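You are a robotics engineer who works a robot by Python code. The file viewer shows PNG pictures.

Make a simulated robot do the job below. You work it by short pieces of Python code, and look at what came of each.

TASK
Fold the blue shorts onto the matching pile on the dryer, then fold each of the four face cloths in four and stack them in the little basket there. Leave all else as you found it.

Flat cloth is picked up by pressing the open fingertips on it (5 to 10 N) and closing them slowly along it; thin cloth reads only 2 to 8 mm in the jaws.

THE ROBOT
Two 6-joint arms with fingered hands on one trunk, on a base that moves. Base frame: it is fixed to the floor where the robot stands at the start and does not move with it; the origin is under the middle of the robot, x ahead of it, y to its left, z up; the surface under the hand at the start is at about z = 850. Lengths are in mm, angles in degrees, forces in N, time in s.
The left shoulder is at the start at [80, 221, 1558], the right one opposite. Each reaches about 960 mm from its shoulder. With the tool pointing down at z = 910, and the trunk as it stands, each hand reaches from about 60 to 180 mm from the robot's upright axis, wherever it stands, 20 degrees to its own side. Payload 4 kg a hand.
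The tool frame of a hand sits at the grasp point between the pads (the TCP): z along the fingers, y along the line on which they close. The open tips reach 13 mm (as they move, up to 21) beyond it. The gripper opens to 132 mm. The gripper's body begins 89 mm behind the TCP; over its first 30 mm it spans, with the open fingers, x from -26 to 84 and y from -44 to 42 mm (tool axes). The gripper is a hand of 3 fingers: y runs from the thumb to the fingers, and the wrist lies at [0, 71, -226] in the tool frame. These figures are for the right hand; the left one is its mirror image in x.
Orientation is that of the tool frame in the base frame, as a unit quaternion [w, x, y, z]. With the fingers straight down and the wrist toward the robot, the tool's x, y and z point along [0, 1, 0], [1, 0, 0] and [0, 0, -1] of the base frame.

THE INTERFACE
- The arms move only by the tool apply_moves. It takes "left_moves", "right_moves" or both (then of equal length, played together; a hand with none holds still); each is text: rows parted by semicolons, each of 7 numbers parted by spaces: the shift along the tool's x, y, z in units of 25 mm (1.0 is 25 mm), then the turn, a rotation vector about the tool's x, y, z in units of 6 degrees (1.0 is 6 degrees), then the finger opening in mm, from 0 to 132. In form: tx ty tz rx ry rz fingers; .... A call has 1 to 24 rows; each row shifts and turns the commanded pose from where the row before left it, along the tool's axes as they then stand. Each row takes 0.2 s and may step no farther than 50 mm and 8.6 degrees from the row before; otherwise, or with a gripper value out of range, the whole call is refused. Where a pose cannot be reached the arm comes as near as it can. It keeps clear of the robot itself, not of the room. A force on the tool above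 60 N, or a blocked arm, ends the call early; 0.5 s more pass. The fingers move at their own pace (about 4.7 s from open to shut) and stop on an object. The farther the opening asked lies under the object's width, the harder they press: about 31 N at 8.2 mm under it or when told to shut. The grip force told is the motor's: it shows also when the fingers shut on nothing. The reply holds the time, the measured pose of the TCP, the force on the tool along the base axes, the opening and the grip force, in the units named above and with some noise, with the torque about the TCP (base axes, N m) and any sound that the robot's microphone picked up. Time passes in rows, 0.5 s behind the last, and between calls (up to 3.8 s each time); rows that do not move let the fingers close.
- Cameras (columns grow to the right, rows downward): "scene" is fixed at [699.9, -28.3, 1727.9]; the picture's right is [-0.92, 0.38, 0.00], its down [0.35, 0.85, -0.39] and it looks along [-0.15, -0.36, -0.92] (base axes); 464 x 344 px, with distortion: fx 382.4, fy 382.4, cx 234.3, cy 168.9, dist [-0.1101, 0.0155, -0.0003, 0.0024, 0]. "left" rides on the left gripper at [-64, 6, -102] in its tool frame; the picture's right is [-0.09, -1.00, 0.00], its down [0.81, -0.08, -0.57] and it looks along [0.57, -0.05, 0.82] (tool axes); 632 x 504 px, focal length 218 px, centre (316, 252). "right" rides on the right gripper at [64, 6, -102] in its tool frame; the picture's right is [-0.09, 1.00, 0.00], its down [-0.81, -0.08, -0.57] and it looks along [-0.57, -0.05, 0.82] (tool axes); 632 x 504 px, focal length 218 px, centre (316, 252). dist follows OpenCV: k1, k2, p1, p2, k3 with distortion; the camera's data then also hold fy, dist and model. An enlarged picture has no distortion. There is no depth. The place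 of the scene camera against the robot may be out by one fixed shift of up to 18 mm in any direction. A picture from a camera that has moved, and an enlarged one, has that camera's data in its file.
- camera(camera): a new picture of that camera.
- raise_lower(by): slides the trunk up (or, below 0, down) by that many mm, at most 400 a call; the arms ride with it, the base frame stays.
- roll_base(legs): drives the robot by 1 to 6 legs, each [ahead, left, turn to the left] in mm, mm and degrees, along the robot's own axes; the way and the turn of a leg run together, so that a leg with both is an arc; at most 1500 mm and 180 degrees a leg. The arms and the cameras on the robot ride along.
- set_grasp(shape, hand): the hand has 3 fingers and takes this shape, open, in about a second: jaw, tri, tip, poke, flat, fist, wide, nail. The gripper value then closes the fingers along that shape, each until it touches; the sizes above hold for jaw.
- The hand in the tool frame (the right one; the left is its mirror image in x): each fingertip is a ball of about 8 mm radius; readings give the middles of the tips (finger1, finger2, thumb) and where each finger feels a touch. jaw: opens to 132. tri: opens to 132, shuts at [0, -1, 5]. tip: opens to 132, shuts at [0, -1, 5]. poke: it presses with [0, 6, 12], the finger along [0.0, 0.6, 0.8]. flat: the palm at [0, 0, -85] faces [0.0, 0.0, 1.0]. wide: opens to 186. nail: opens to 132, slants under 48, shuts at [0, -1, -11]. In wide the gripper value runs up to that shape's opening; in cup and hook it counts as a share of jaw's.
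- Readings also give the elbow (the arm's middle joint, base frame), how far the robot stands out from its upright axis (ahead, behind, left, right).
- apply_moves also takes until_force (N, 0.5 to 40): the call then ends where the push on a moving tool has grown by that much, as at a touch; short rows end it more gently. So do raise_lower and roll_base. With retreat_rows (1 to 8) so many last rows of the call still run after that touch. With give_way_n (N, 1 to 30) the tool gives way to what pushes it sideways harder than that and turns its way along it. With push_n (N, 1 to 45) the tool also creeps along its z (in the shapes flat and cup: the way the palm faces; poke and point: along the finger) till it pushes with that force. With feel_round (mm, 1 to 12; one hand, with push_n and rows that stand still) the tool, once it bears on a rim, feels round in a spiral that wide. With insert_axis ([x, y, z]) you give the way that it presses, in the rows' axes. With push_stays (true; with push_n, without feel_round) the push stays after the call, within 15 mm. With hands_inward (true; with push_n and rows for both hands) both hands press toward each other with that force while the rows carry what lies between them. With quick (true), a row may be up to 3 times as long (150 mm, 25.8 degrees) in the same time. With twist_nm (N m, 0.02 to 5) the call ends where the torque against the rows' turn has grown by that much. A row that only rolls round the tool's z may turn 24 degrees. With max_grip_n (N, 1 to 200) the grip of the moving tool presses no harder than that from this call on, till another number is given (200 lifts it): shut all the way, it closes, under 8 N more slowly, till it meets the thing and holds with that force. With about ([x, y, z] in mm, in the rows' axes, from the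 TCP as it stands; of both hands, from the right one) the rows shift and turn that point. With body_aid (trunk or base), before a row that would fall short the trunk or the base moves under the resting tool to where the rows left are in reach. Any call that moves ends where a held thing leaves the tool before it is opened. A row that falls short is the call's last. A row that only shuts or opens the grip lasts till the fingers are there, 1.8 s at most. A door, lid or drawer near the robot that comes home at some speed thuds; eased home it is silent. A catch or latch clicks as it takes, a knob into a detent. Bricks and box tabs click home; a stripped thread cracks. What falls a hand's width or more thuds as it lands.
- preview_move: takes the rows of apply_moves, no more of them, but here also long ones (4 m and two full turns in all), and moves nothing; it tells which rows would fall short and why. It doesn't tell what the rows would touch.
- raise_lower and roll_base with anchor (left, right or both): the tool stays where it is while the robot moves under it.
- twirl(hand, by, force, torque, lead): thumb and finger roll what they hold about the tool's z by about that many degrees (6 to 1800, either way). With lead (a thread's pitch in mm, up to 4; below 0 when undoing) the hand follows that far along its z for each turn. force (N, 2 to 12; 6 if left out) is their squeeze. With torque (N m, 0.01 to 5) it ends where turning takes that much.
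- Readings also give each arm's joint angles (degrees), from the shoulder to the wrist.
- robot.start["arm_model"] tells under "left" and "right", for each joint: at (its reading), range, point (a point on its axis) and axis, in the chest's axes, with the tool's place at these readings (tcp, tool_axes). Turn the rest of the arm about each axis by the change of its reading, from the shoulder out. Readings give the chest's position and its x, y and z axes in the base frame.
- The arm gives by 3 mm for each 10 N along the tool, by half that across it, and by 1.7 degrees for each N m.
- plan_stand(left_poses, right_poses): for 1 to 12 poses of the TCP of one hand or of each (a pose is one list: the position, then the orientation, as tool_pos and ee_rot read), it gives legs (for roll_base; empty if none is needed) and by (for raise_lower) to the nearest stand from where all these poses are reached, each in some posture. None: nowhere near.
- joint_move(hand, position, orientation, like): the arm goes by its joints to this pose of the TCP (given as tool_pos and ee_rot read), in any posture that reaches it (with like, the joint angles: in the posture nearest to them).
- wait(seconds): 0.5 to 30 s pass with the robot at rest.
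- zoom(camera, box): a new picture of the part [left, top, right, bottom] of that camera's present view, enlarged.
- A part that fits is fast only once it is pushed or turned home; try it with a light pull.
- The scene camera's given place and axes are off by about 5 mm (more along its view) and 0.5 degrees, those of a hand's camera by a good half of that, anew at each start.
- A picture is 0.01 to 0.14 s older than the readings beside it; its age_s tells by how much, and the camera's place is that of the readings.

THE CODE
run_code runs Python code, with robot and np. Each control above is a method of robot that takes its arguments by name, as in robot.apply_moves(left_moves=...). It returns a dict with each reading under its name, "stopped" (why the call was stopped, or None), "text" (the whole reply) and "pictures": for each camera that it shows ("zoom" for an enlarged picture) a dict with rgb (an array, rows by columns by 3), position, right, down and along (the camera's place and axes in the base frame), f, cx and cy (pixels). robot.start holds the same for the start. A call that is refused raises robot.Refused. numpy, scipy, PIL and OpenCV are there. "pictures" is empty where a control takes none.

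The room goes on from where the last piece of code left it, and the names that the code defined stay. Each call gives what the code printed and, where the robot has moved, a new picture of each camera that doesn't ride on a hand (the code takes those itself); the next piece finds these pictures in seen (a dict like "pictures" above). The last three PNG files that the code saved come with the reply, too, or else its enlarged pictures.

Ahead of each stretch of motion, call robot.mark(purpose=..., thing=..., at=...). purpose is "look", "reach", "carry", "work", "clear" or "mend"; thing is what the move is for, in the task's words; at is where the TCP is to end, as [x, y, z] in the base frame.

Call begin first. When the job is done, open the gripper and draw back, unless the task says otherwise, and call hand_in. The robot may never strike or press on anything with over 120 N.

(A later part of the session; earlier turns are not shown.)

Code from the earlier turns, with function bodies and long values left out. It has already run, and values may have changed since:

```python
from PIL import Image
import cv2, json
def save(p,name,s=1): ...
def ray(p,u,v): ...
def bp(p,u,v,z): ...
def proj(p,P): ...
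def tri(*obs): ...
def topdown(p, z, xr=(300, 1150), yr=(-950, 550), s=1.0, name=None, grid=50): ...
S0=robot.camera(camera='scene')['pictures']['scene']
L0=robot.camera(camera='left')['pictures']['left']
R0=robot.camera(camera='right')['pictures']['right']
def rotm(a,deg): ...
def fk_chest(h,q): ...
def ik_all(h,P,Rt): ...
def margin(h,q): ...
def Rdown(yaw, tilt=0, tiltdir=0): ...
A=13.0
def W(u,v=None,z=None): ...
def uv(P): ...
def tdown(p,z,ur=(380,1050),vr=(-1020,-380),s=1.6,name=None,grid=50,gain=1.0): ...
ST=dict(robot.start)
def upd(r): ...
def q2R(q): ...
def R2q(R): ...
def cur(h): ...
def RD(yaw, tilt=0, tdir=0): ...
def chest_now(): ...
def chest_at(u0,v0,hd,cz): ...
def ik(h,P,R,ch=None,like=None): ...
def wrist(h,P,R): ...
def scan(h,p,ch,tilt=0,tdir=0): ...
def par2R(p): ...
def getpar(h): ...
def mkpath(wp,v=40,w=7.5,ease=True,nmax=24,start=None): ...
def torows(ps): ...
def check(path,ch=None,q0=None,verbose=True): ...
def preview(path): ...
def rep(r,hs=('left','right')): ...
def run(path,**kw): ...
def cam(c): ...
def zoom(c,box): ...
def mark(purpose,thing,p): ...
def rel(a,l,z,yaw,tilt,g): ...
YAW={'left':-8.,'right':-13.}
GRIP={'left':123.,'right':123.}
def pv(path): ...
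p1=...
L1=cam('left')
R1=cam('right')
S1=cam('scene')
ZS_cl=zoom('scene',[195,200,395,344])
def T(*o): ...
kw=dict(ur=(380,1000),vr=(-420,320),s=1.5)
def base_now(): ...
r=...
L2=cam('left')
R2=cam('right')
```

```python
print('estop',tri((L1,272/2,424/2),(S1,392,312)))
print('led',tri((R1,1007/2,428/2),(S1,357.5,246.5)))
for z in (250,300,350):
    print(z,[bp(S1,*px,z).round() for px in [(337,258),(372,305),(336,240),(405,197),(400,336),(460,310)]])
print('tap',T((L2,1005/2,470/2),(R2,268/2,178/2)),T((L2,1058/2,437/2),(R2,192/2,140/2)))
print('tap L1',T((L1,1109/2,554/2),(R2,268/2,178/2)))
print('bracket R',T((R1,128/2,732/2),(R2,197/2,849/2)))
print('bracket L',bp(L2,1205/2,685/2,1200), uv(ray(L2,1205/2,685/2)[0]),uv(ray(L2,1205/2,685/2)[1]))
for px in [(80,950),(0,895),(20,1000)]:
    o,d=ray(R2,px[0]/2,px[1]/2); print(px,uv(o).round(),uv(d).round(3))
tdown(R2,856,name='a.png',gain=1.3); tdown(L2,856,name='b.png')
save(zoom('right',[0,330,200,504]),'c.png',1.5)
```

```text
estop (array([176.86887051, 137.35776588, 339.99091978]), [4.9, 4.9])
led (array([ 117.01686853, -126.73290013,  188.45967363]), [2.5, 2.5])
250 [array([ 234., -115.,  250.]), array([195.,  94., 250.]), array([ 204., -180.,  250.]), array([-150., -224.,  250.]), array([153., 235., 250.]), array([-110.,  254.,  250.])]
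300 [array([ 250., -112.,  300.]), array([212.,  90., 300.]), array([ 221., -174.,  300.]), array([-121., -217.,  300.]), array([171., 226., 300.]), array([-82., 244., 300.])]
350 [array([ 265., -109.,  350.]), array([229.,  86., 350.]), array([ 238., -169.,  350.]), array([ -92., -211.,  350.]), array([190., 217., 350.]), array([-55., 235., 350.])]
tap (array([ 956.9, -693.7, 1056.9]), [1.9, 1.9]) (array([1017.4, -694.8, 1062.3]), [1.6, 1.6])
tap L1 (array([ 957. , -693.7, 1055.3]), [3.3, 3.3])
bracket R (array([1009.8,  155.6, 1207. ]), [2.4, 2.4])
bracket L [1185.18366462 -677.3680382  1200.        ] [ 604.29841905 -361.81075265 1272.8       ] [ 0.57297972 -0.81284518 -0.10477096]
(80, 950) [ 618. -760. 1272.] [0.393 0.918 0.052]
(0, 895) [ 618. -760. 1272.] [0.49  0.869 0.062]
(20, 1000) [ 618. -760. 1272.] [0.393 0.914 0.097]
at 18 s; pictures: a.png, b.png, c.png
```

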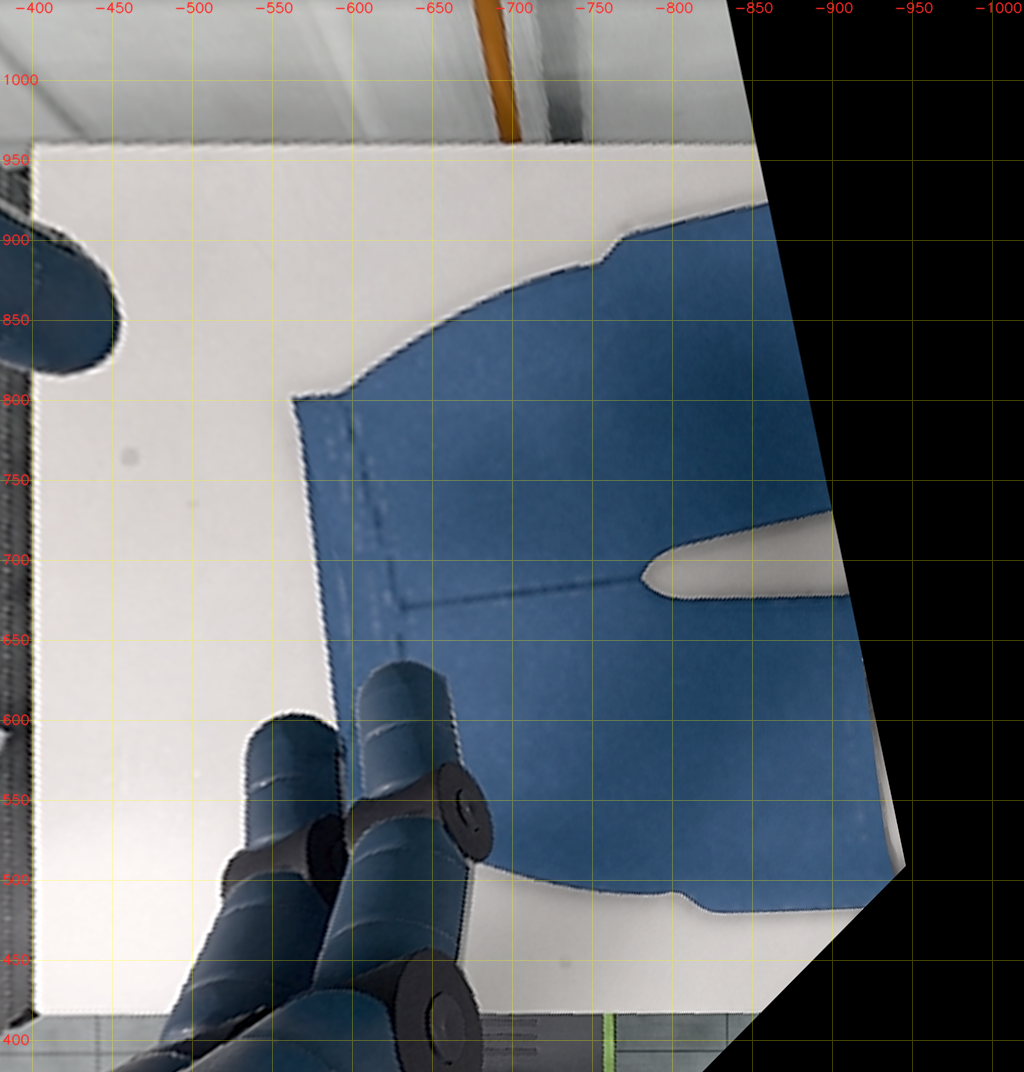

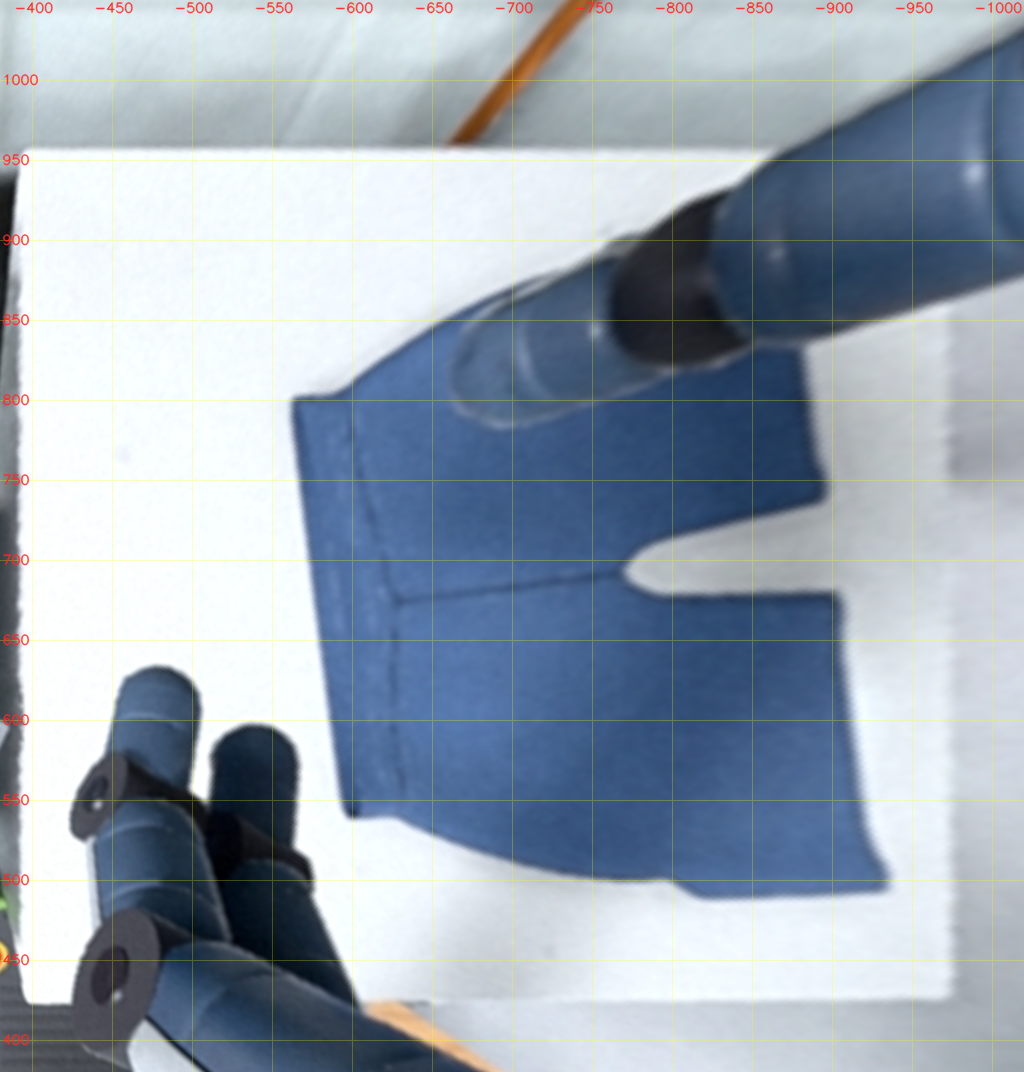

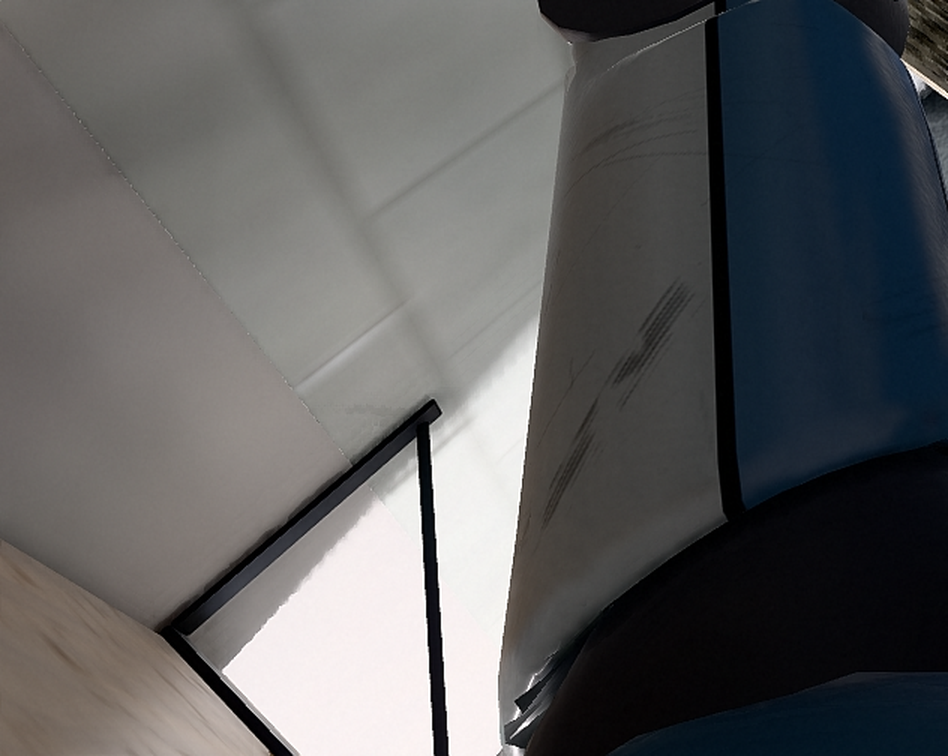

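```python
print(ST['left_fingertips'],ST['right_fingertips'])
zz=zoom('right',[0,330,200,504])
o,d=ray(zz,168/1.5,632/1.5); o=uv(o);d=uv(d); print('shelf underside',(o+d*(155-o[1])/d[1]).round(),(o+d*(1015-o[0])/d[0]).round())
for st in [(55,-700,0,1430),(55,-700,0,1470)]:
    ch=chest_at(*st); print(st)
    for h,p,tl in [('right',(510,-914,870),0),('right',(480,-880,1060),25),('right',(620,-860,1040),10),('right',(770,-830,885),0),('right',(770,-830,885),-15),('left',(560,-622,870),0),('left',(490,-590,1000),25),('left',(660,-560,885),-15),('left',(650,-720,870),0)]:
        print(h[0],p,tl,scan(h,p,ch,tl,0))
```

```text
[[-11.5, 35.3, 5.0], [12.0, 34.8, 5.1], [-0.2, -36.1, 3.6]] [[12.2, 34.8, 5.0], [-12.0, 35.2, 5.2], [-0.4, -36.4, 4.4]]
shelf underside [1011.  155. 1326.] [1015.  164. 1326.]
(55, -700, 0, 1430)
r (510, -914, 870) 0 -+#######|#+-------|--------+|#########-
r (480, -880, 1060) 25 ------+++|++-------|---------|-++++++---
r (620, -860, 1040) 10 --+######|+--------|---------|-+#######-
r (770, -830, 885) 0 +-#######|#........|.........|.########+
r (770, -830, 885) -15 +-###....|.........|.........|......###+
l (560, -622, 870) 0 #########|+--------|------+##|#######-+#
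l (490, -590, 1000) 25 ########+|---------|------+##|#######-##
l (660, -560, 885) -15 +########|#++-.....|.....+++#|#######+-+
l (650, -720, 870) 0 #########|#+++++..+|+++######|######--##
(55, -700, 0, 1470)
r (510, -914, 870) 0 -+#######|##+------|-------+#|#########-
r (480, -880, 1060) 25 +-+++++##|##-------|---------|+#####++++
r (620, -860, 1040) 10 +-#######|#+-------|---------|-+#######+
r (770, -830, 885) 0 +-#######|.........|.........|...######+
r (770, -830, 885) -15 +-.......|.........|.........|.........+
l (560, -622, 870) 0 #########|++-------|-----+###|#######-+#
l (490, -590, 1000) 25 #########|+--------|-----+###|#######-##
l (660, -560, 885) -15 +########|##.......|.......##|#######+-+
l (650, -720, 870) 0 #########|##.......|...######|######--##
at 18 s; pictures: 041_zoom.png
```

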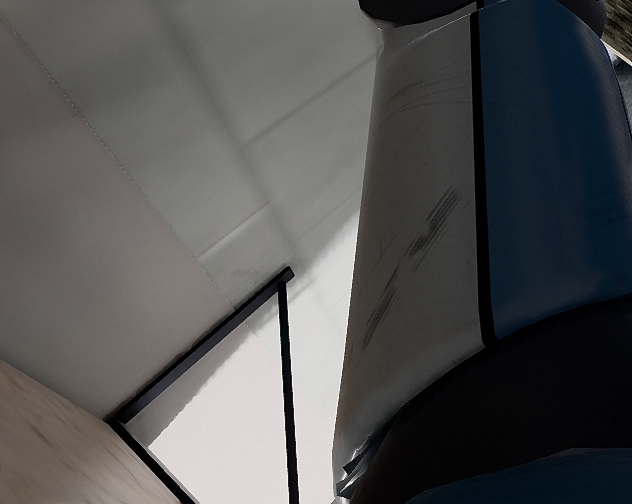

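```python
mark('reach','blue shorts',(510,-914,870))
r=robot.roll_base(legs=[[-33,0,0],[0,-173,0]]); rep(r); print(base_now())
if not r['stopped']:
    r=robot.raise_lower(by=-105); rep(r); print(base_now())
pa=mkpath({'left':[(560,-622,925,150,0,0,50)],'right':[(510,-914,925,-150,0,0,50)]},v=30)
check(pa); pv(pa)
```

```text
t 20.9 stopped: None chest 1558.2
  left [ 590.4 -590.1 1169.4  150.1   25.2    0. ] w 55.0 gf 0.1 F [-0.1 -0.1 -0.3]
  right [ 611.  -868.5 1170.8 -154.9   25.2    0.1] w 54.8 gf 0.0 F [-0.6  0.4 -0.1]
   > stops so far: 1
[  51.77926281 -700.80950189    0.4       ]
t 23.0 stopped: None chest 1453.6
  left [ 589.5 -588.4 1065.   150.1   25.2    0. ] w 55.0 gf 0.1 F [-0.3 -0.  -0.1]
  right [ 610.4 -866.2 1067.  -154.8   25.2   -0. ] w 54.8 gf 0.0 F [-0.7  0.5  0.3]
   > stops so far: 1
[  51.82425302 -700.61462788    0.4       ]
left 9 rows, max [20.4  3.5] margins [12, 11, 10, 9, 8, 7, 6, 6, 6] jump 3 end q [-17.   2.   0. 106.   9. -69. 166.]
right 9 rows, max [25.   3.6] margins [16, 17, 18, 20, 21, 23, 24, 25, 26] jump 2 end q [  6.  -8.   0. 117.  22. -75. 146.]
preview: every row is in reach
at 23 s; pictures: scene
```

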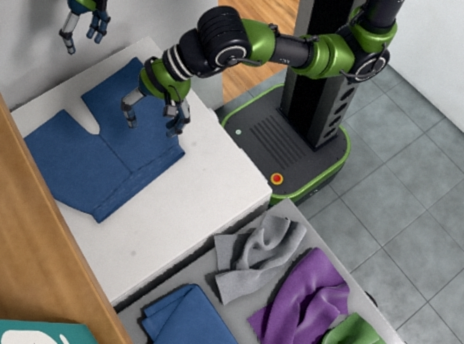

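```python
def tips(h,p,g=None):
    g=p[6] if g is None else g
    P,R=W(p[:3]),par2R(p); y=g/2+8
    return [P+R@np.array(t) for t in ([12,y,5],[-12,y,5],[0,-y,4])]
def overlay(im,pts,ur,vr,s,col=(255,0,0),r=8):
    for P in pts:
        q=uv(P); cv2.circle(im,(int(round((vr[1]-q[1])*s)),int(round((ur[1]-q[0])*s))),int(r*s),col,1,cv2.LINE_AA)
    return im
def local(p,c,z,half=90,s=3.5,pts=(),gain=1.0,grid=20):
    ur=(c[0]-half,c[0]+half);vr=(c[1]-half,c[1]+half)
    im=tdown(p,z,ur,vr,s,grid=grid,gain=gain); return overlay(im,pts,ur,vr,s)
def hcat(ims,name):
    H=max(i.shape[0] for i in ims)
    Image.fromarray(np.hstack([np.pad(i,((0,H-i.shape[0]),(0,4),(0,0))) for i in ims])).save(name)
pa=mkpath({'left':[(560,-622,915,145,0,0,50)],'right':[(510,-914,915,-150,0,0,50)]},v=30)
run(pa)
L3=cam('left');R3=cam('right')
gl=(560,-622,868,145,0,0,50);gr=(510,-914,868,-150,0,0,50)
hcat([local(L3,gl,858,pts=tips('left',gl)),local(R3,gr,858,pts=tips('right',gr),gain=1.3)],'a.png')
hcat([L3['rgb'],R3['rgb']],'b.png')
```

```text
t 25.3 stopped: None chest 1453.6
  left [ 560.6 -622.2  914.8  145.1    0.     0. ] w 50.2 gf 0.1 F [-0.3  0.1  0.5]
  right [ 509.7 -914.4  914.1 -149.9    0.     0.3] w 49.6 gf 0.1 F [-0.2  0.3  0.4]
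   > left joints allow a turn about the tool's z of: [80.0, -10.0]
   > right joints allow a turn about the tool's z of: [20.0, -70.0]
   > stops so far: 1
at 25 s; pictures: scene, a.png, b.png
```

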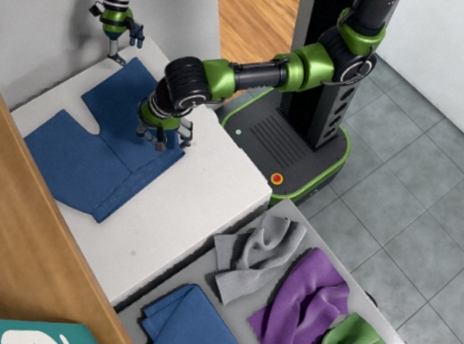

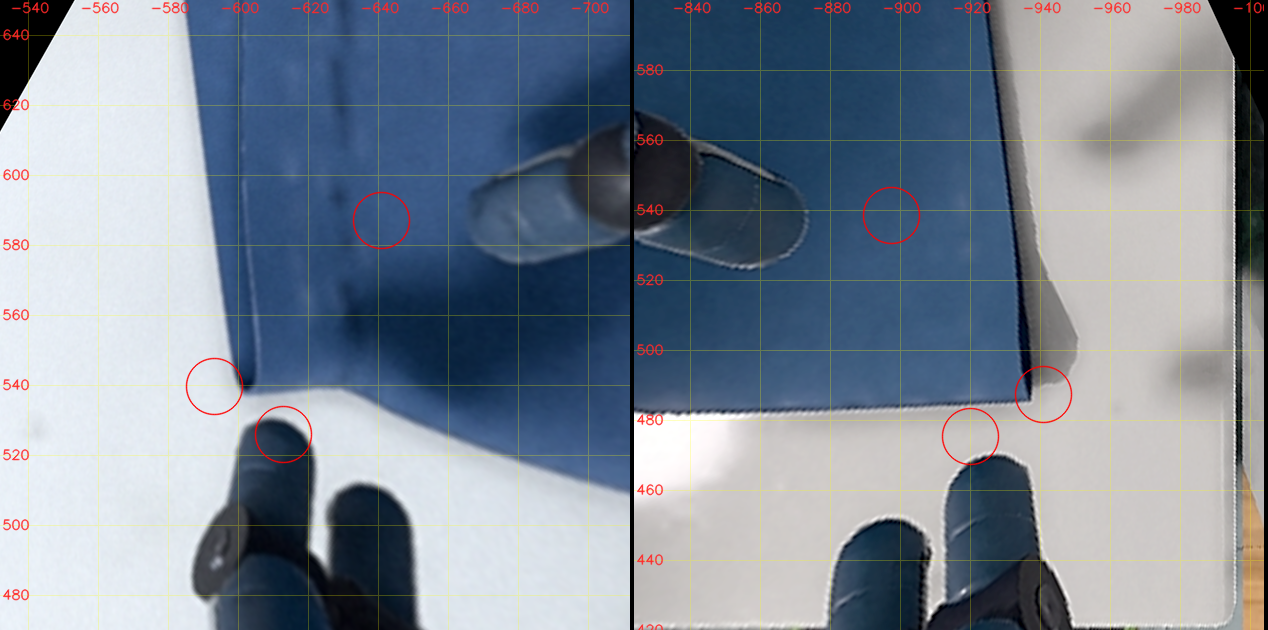

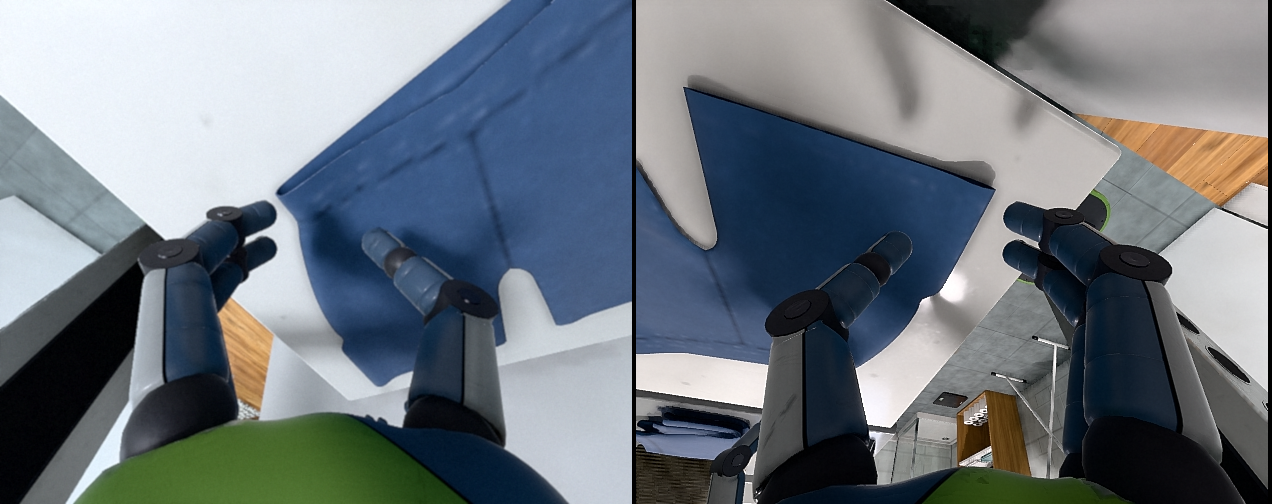

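```python
def still(hs,gs,**kw):
    rows='; '.join('0 0 0 0 0 0 %.1f'%g for g in gs)
    r=robot.apply_moves(**{h+'_moves':rows for h in hs},**kw)
    for h in hs: GRIP[h]=float(gs[-1])
    rep(r,hs); return r
pa=mkpath({'left':[(565,-627,876)],'right':[(514,-909,876)]},v=15)
run(pa)
r=still(('left','right'),[50]*6,push_n=7)
print(r['text'])
L4=cam('left');R4=cam('right')
hcat([zoom('left',[180,140,460,360])['rgb'],zoom('right',[180,140,460,360])['rgb']],'b.png')
```

```text
t 26.9 stopped: None chest 1453.6
  left [ 564.3 -626.8  875.9  145.1    0.1    0. ] w 50.2 gf 0.1 F [-0.   0.8 -0.1]
  right [ 514.1 -908.7  875.8 -149.9    0.     0.3] w 49.6 gf 0.1 F [-0.4  0.2  0.8]
   > left joints allow a turn about the tool's z of: [100.0, -10.0]
   > right joints allow a turn about the tool's z of: [20.0, -80.0]
   > stops so far: 1
t 28.5 stopped: None chest 1453.8
  left [ 565.5 -626.9  865.2  145.1    0.2    0.1] w 50.4 gf 0.0 F [-1.4  0.6  7.4]
  right [ 514.5 -908.6  865.4 -150.     0.1    0.2] w 50.0 gf 0.0 F [-0.8  0.2  6.9]
   > left_mean force: [-0.41, 0.16, 2.53]
   > right_mean force: [-0.29, 0.01, 2.05]
   > left joints allow a turn about the tool's z of: [100.0, -10.0]
   > right joints allow a turn about the tool's z of: [20.0, -80.0]
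   > stops so far: 1
clock: 28.5
left_tool_pos: [692.0, -483.6, 865.2]
left_ee_rot: [0.002, -0.56, 0.829, 0.0]
left_ft_force: [-1.5, 0.3, 7.4]
left_mean force: [-0.41, 0.16, 2.53]
left_moment: [-0.11, 0.04, 0.01]
left_grip_width: 50.4
left_finger_force: 0.0
left_shape: jaw
left_fingertips: [[-12.2, 32.1, 3.9], [11.8, 33.2, 4.4], [-0.4, -33.1, 3.1]]
left_joint angles: [-16.1, 1.5, 0.0, 96.6, 14.0, -60.2, 158.0]
left_elbow: [281.0, -441.0, 1080.0]
right_tool_pos: [705.7, -769.6, 865.4]
right_ee_rot: [-0.002, 0.917, -0.399, 0.0]
right_ft_force: [-0.8, 0.0, 6.9]
right_mean force: [-0.29, 0.01, 2.05]
right_moment: [-0.14, -0.02, 0.0]
right_grip_width: 50.0
right_finger_force: 0.0
right_shape: jaw
right_fingertips: [[11.8, 33.3, 5.0], [-12.2, 33.1, 4.4], [-0.3, -33.8, 4.5]]
right_joint angles: [4.5, -9.3, 0.0, 107.8, 23.5, -65.5, 142.4]
right_elbow: [314.0, -872.0, 1078.0]
left joints allow a turn about the tool's z of: [100.0, -10.0]
right joints allow a turn about the tool's z of: [20.0, -80.0]
trunk travel left (down, up): [-706.0, 134.0]
robot x, y, heading: [208.0, -671.0, 13.4]
stands out: [580.0, 290.0, 310.0, 300.0]
chest position: [207.8, -672.2, 1453.8]
chest axes: [[0.9727, 0.232, -0.0002], [-0.232, 0.9727, 0.0001], [0.0003, -0.0001, 1.0]]
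stops so far: 1
at 29 s; pictures: scene, b.png
```

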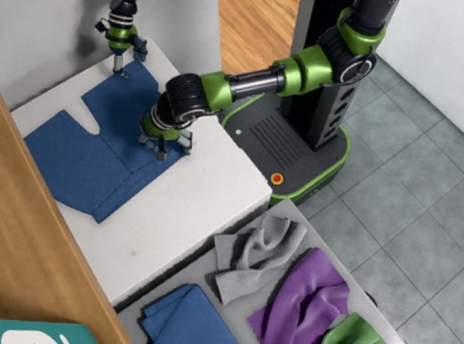

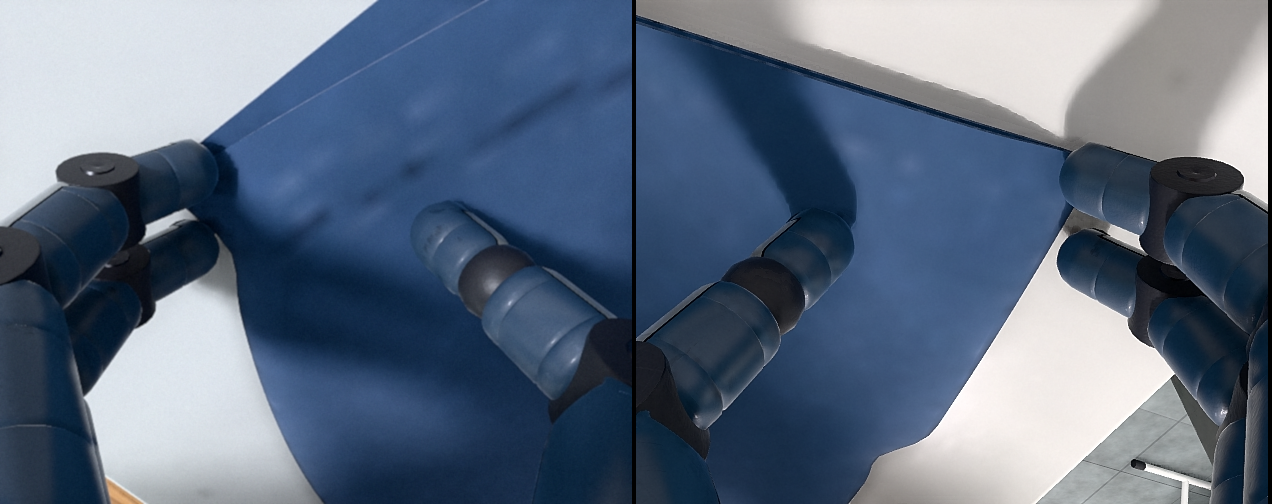

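```python
r=still(('left','right'),[45,40,35,30,25,20,15,10,5,0,0,0],push_n=7)
print(ST['left_fingertips'],ST['right_fingertips'])
hcat([zoom('left',[180,140,460,360])['rgb'],zoom('right',[180,140,460,360])['rgb']],'b.png')
save(zoom('scene',[20,20,220,230]),'c.png',2)
```

```text
t 36.1 stopped: None chest 1453.6
  left [ 565.7 -627.3  862.   145.1    0.3   -0.1] w 10.2 gf 30.8 F [ 0.2 -2.1  6. ]
  right [ 514.9 -908.8  862.3 -150.     0.2    0.3] w 10.8 gf 31.0 F [-1.2 -0.2  6.8]
   > left_mean force: [-0.75, -0.59, 6.5]
   > right_mean force: [-0.19, 0.13, 6.54]
   > left joints allow a turn about the tool's z of: [100.0, -10.0]
   > right joints allow a turn about the tool's z of: [20.0, -80.0]
   > stops so far: 1
[[-12.5, 7.2, 1.9], [11.6, 7.5, 2.7], [0.3, -5.3, 0.1]] [[12.7, 7.3, 2.1], [-12.3, 8.8, 3.2], [0.6, -7.8, 1.3]]
at 36 s; pictures: scene, b.png, c.png
```

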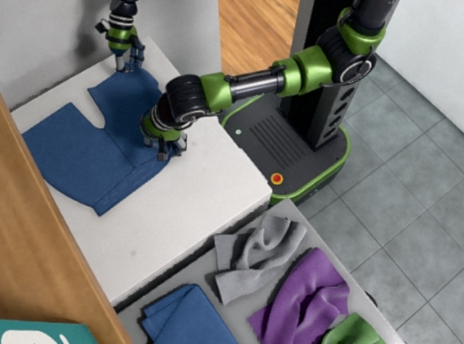

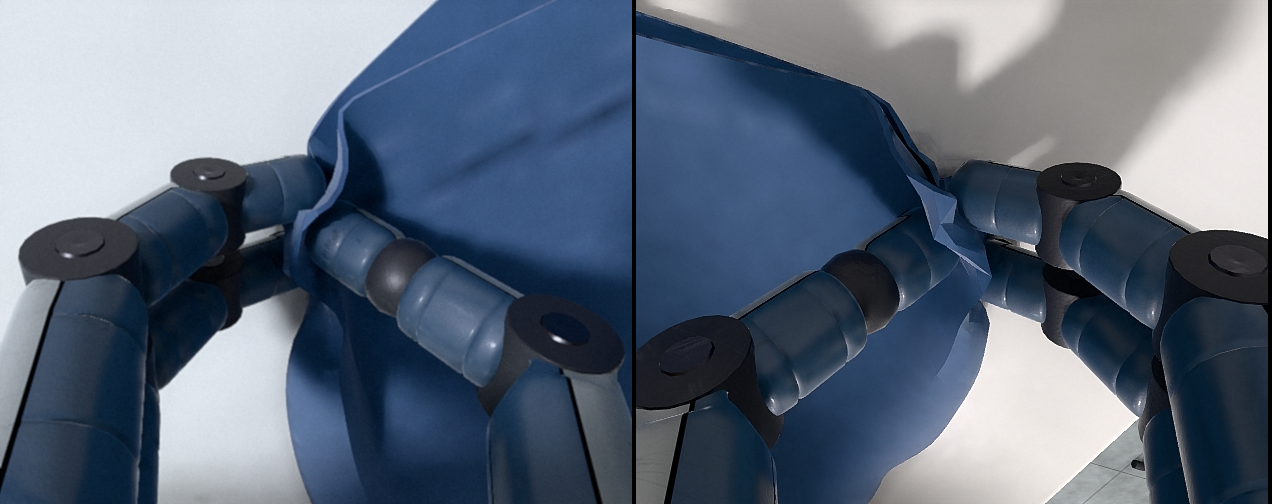

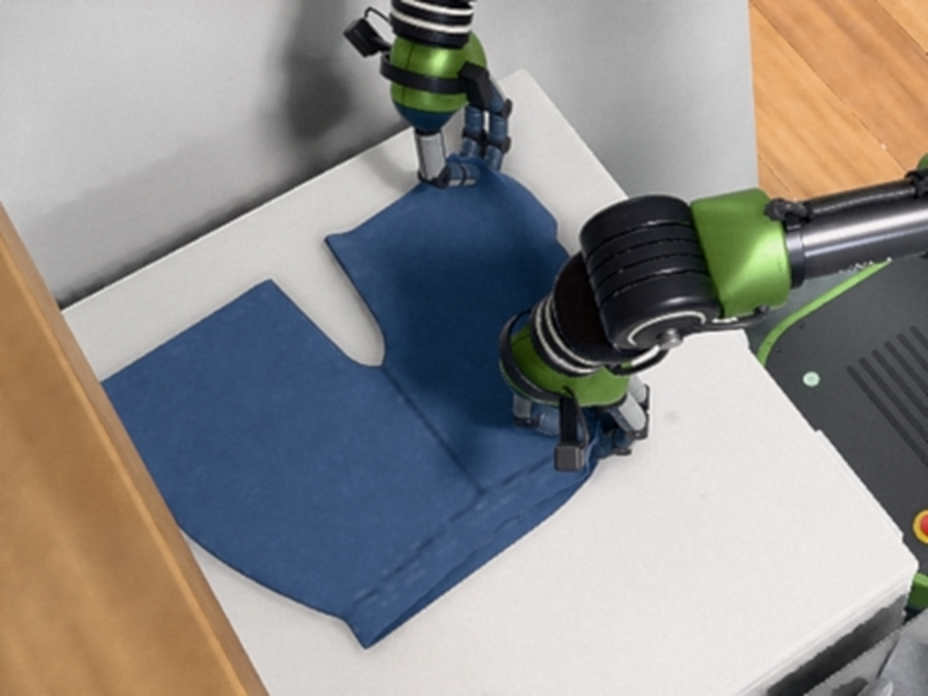

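```python
mark('work','blue shorts',(770,-830,885))
pa=mkpath({'left':[(560,-625,885,145,2,0),(505,-600,985,145,20,0)],'right':[(512,-902,890,-150,2,0),(475,-868,1045,-148,20,0)]},v=22,w=4)
check(pa)
if pv(pa):
    run(pa)
    S=zoom('scene',[10,20,230,240]); save(S,'c.png',2)
    L=cam('left');R=cam('right');hcat([L['rgb'],R['rgb']],'b.png')
    tdown(S,856,name='a.png',gain=1.3)
```

```text
left 11 rows, max [16.1  2.8] margins [14, 13, 13, 13, 13, 13, 13, 13, 14, 14, 14] jump 4 end q [-18. -17.   0. 129.   8. -55. 157.]
right 11 rows, max [20.9  2.8] margins [29, 28, 26, 25, 24, 20, 16, 12, 8, 5, 4] jump 4 end q [ -4. -21.   0. 142.  18. -66. 150.]
preview: every row is in reach
t 38.8 stopped: None chest 1453.6
  left [ 505.  -599.7  982.   144.8   19.7    0.1] w 9.6 gf 30.8 F [ 1.  -1.1 -0.9]
  right [ 474.9 -866.9 1041.8 -147.9   19.8   -0.1] w 10.6 gf 31.1 F [-0.2  0.8 -0.4]
   > left joints allow a turn about the tool's z of: [90.0, -10.0]
   > right joints allow a turn about the tool's z of: [10.0, -70.0]
   > stops so far: 1
at 39 s; pictures: scene, c.png, b.png, a.png
```

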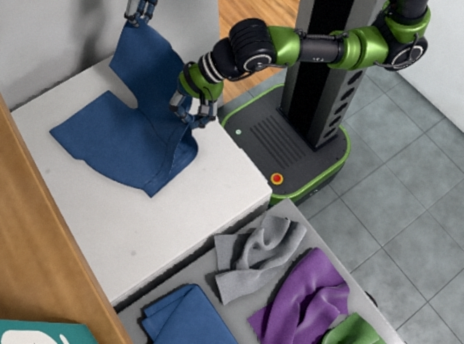

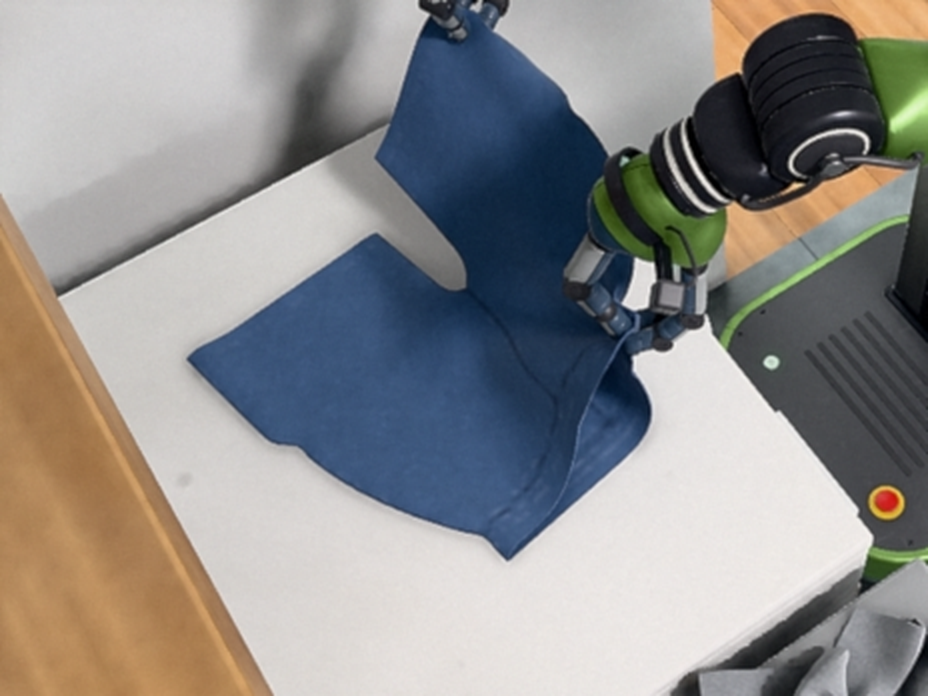

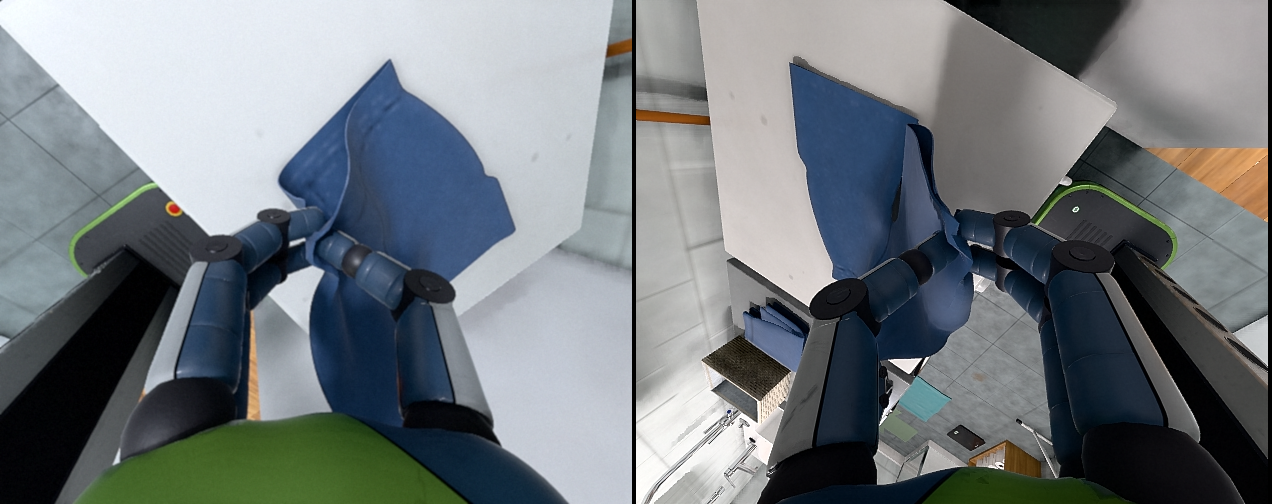

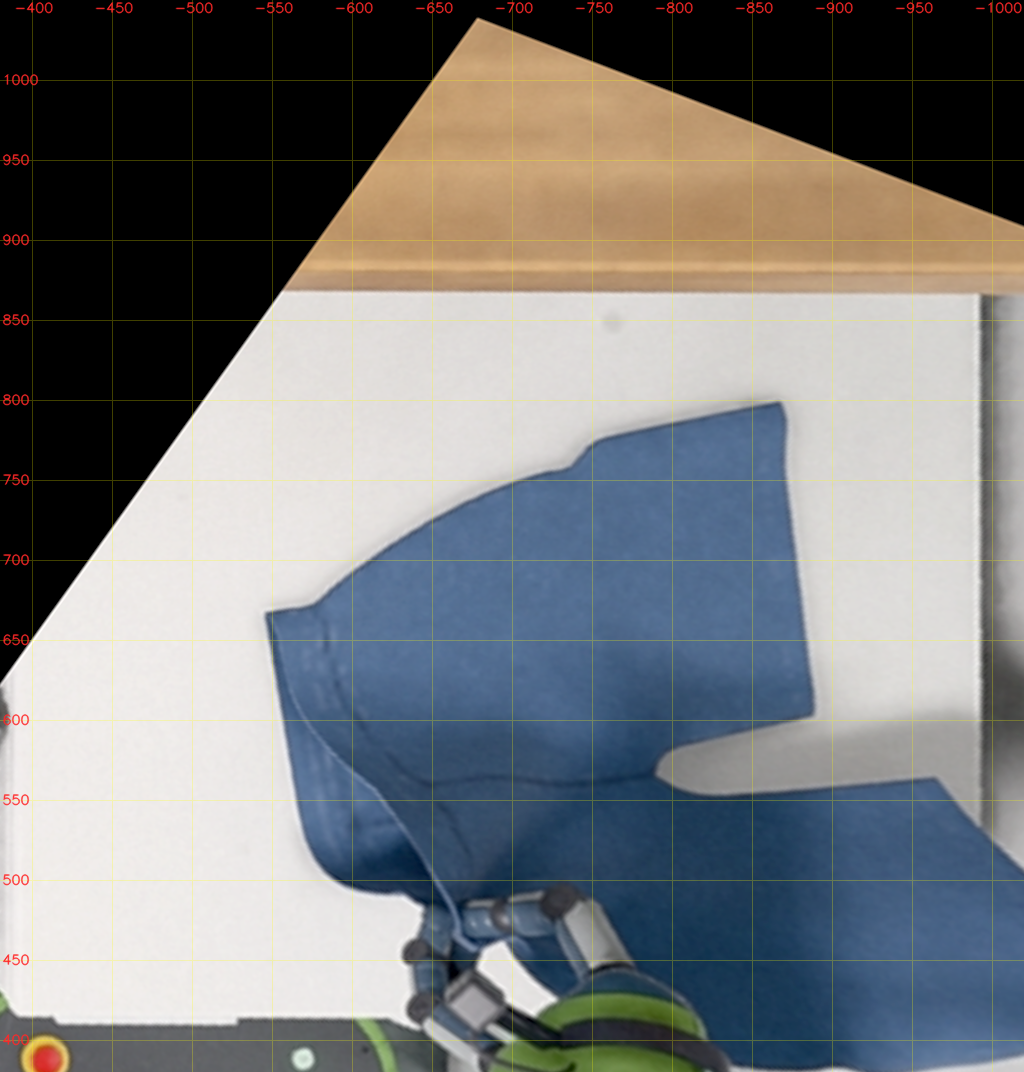

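```python
print(uv(bp(L,390,60,858)).round(),uv(bp(L,514,230,858)).round(),uv(bp(R,155,63,858)).round())
pa=mkpath({'left':[(562,-592,960,148,12,0),(610,-583,920,151,0,0),(632,-580,893,152,-8,0)],
           'right':[(572,-862,1030,-152,12,0),(690,-853,965,-158,0,0),(750,-848,895,-160,-8,0)]},v=25,w=4)
check(pa); print(np.linalg.norm(pa['left'][:,:3]-pa['right'][:,:3],axis=1).round())
if pv(pa):
    run(pa)
    S=zoom('scene',[10,20,230,240]); save(S,'c.png',2)
    L=cam('left');R=cam('right');hcat([zoom('left',[150,100,490,380])['rgb'],zoom('right',[150,100,490,380])['rgb']],'b.png')
    tdown(S,858,name='a.png',gain=1.3)
```

```text
[ 664. -552.  858.] [ 791. -858.  858.] [ 797. -864.  858.]
left 16 rows, max [15.   2.1] margins [14, 14, 14, 14, 14, 13, 13, 13, 12, 12, 12, 12, 12, 11, 11, 11] jump 3 end q [ -9.  16.   0.  84.  14. -70. 160.]
right 16 rows, max [23.   2.3] margins [6, 8, 12, 16, 15, 13, 12, 11, 10, 9, 9, 8, 8, 9, 9, 9] jump 9 end q [ -4.  35.   0.  54.  12. -59. 162.]
[276. 276. 276. 277. 278. 279. 280. 281. 282. 282. 284. 285. 287. 288. 290. 292. 293.]
preview: every row is in reach
t 42.9 stopped: None chest 1453.6
  left [ 632.2 -579.8  893.5  152.1   -7.8   -0.4] w 8.6 gf 30.5 F [ 0.3 -2.4  0. ]
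  right [ 749.5 -847.6  895.  -160.1   -8.1    0. ] w 10.4 gf 31.0 F [-1.4  2.6  0.1]
   > left joints allow a turn about the tool's z of: [90.0, -10.0]
   > right joints allow a turn about the tool's z of: [0.0, -60.0]
   > stops so far: 1
at 43 s; pictures: scene, c.png, b.png, a.png
```

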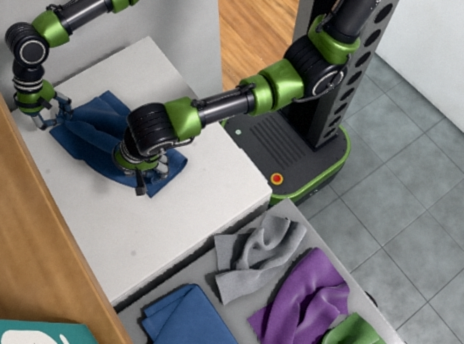

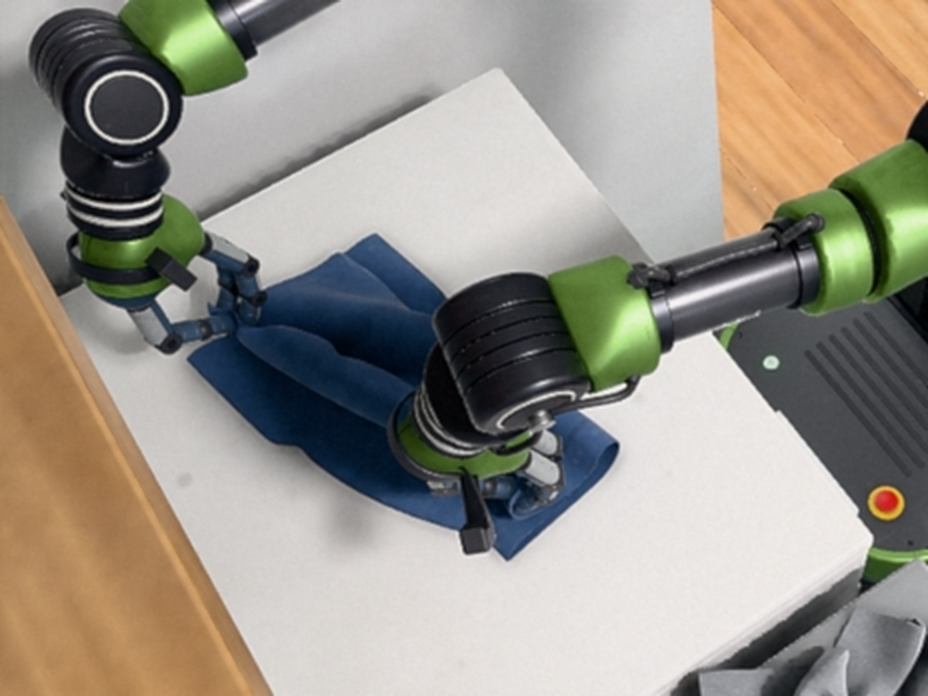

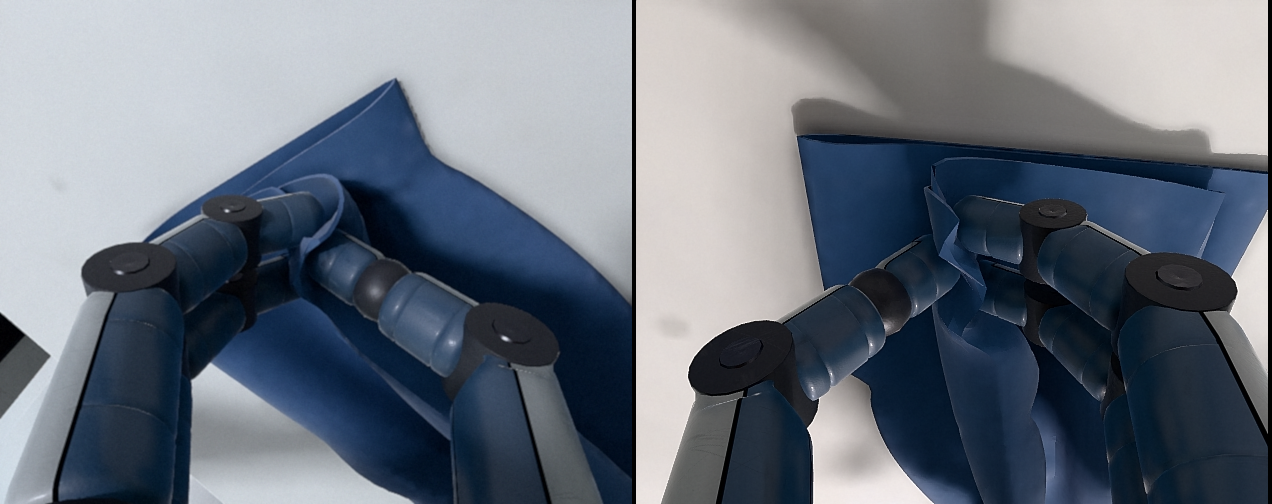

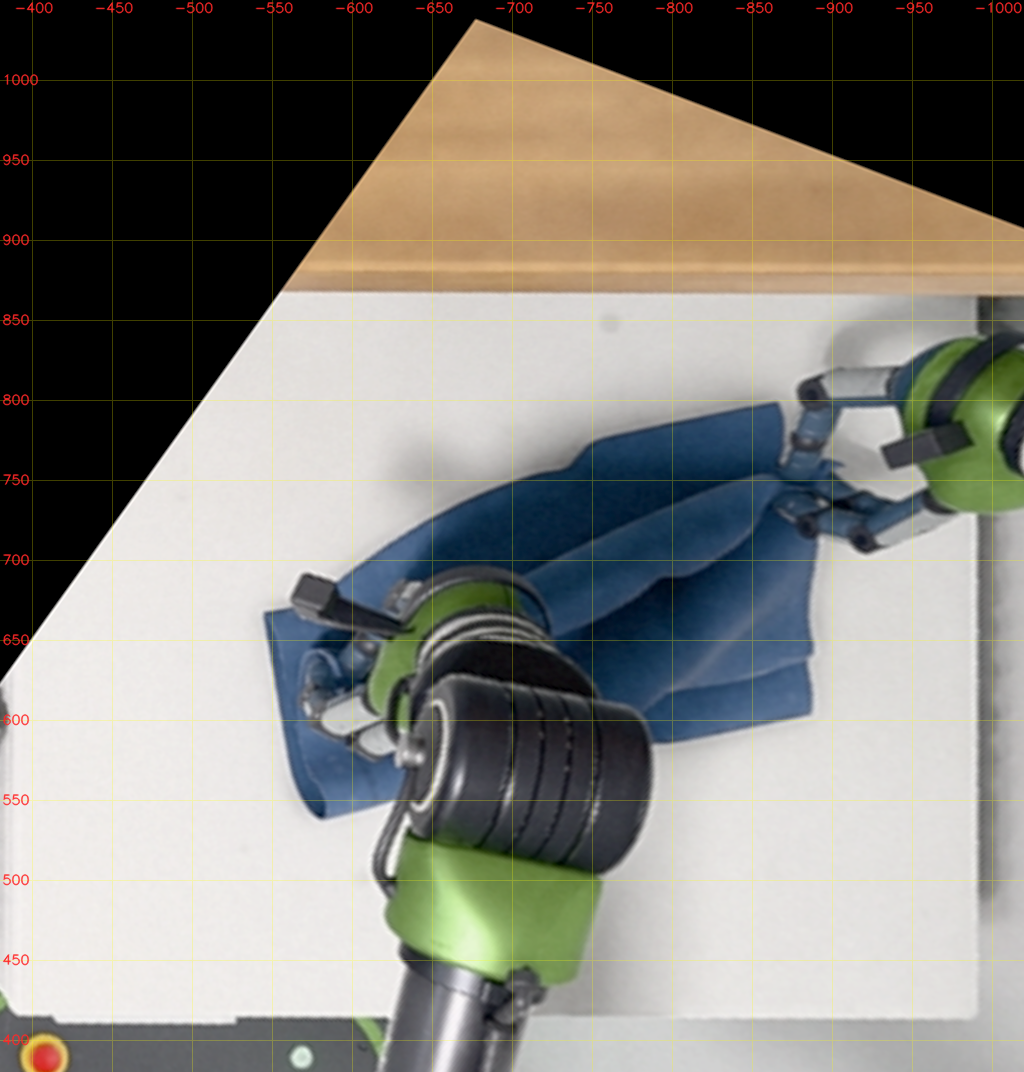

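```python
ZR=zoom('right',[150,100,490,380]); ZL=zoom('left',[150,100,490,380])
print('top inner',T((ZR,584,192),(S,343/2,252/2)))
print('bottom outer',T((ZR,161,136),(S,187/2,359/2)))
print('bottom waist',T((ZL,396,79),(S,509/2,560/2)))
hcat([cv2.resize(cam('left')['rgb'],None,fx=1.3,fy=1.3),cv2.resize((255*(cam('right')['rgb']/255.)**0.7).astype(np.uint8),None,fx=1.3,fy=1.3)],'a.png')
z=zoom('scene',[45,75,135,165]); Image.fromarray((255*(z['rgb']/255.)**0.65).astype(np.uint8)).resize((928,696),Image.LANCZOS).save('b.png')
```

```text
top inner (array([ 638.2, -877.5,  865.5]), [0.8, 0.8])
bottom outer (array([ 798.6, -863.2,  859.7]), [0.5, 0.5])
bottom waist (array([ 667.2, -556.7,  826.6]), [1.9, 1.9])
at 43 s; pictures: a.png, b.png
```

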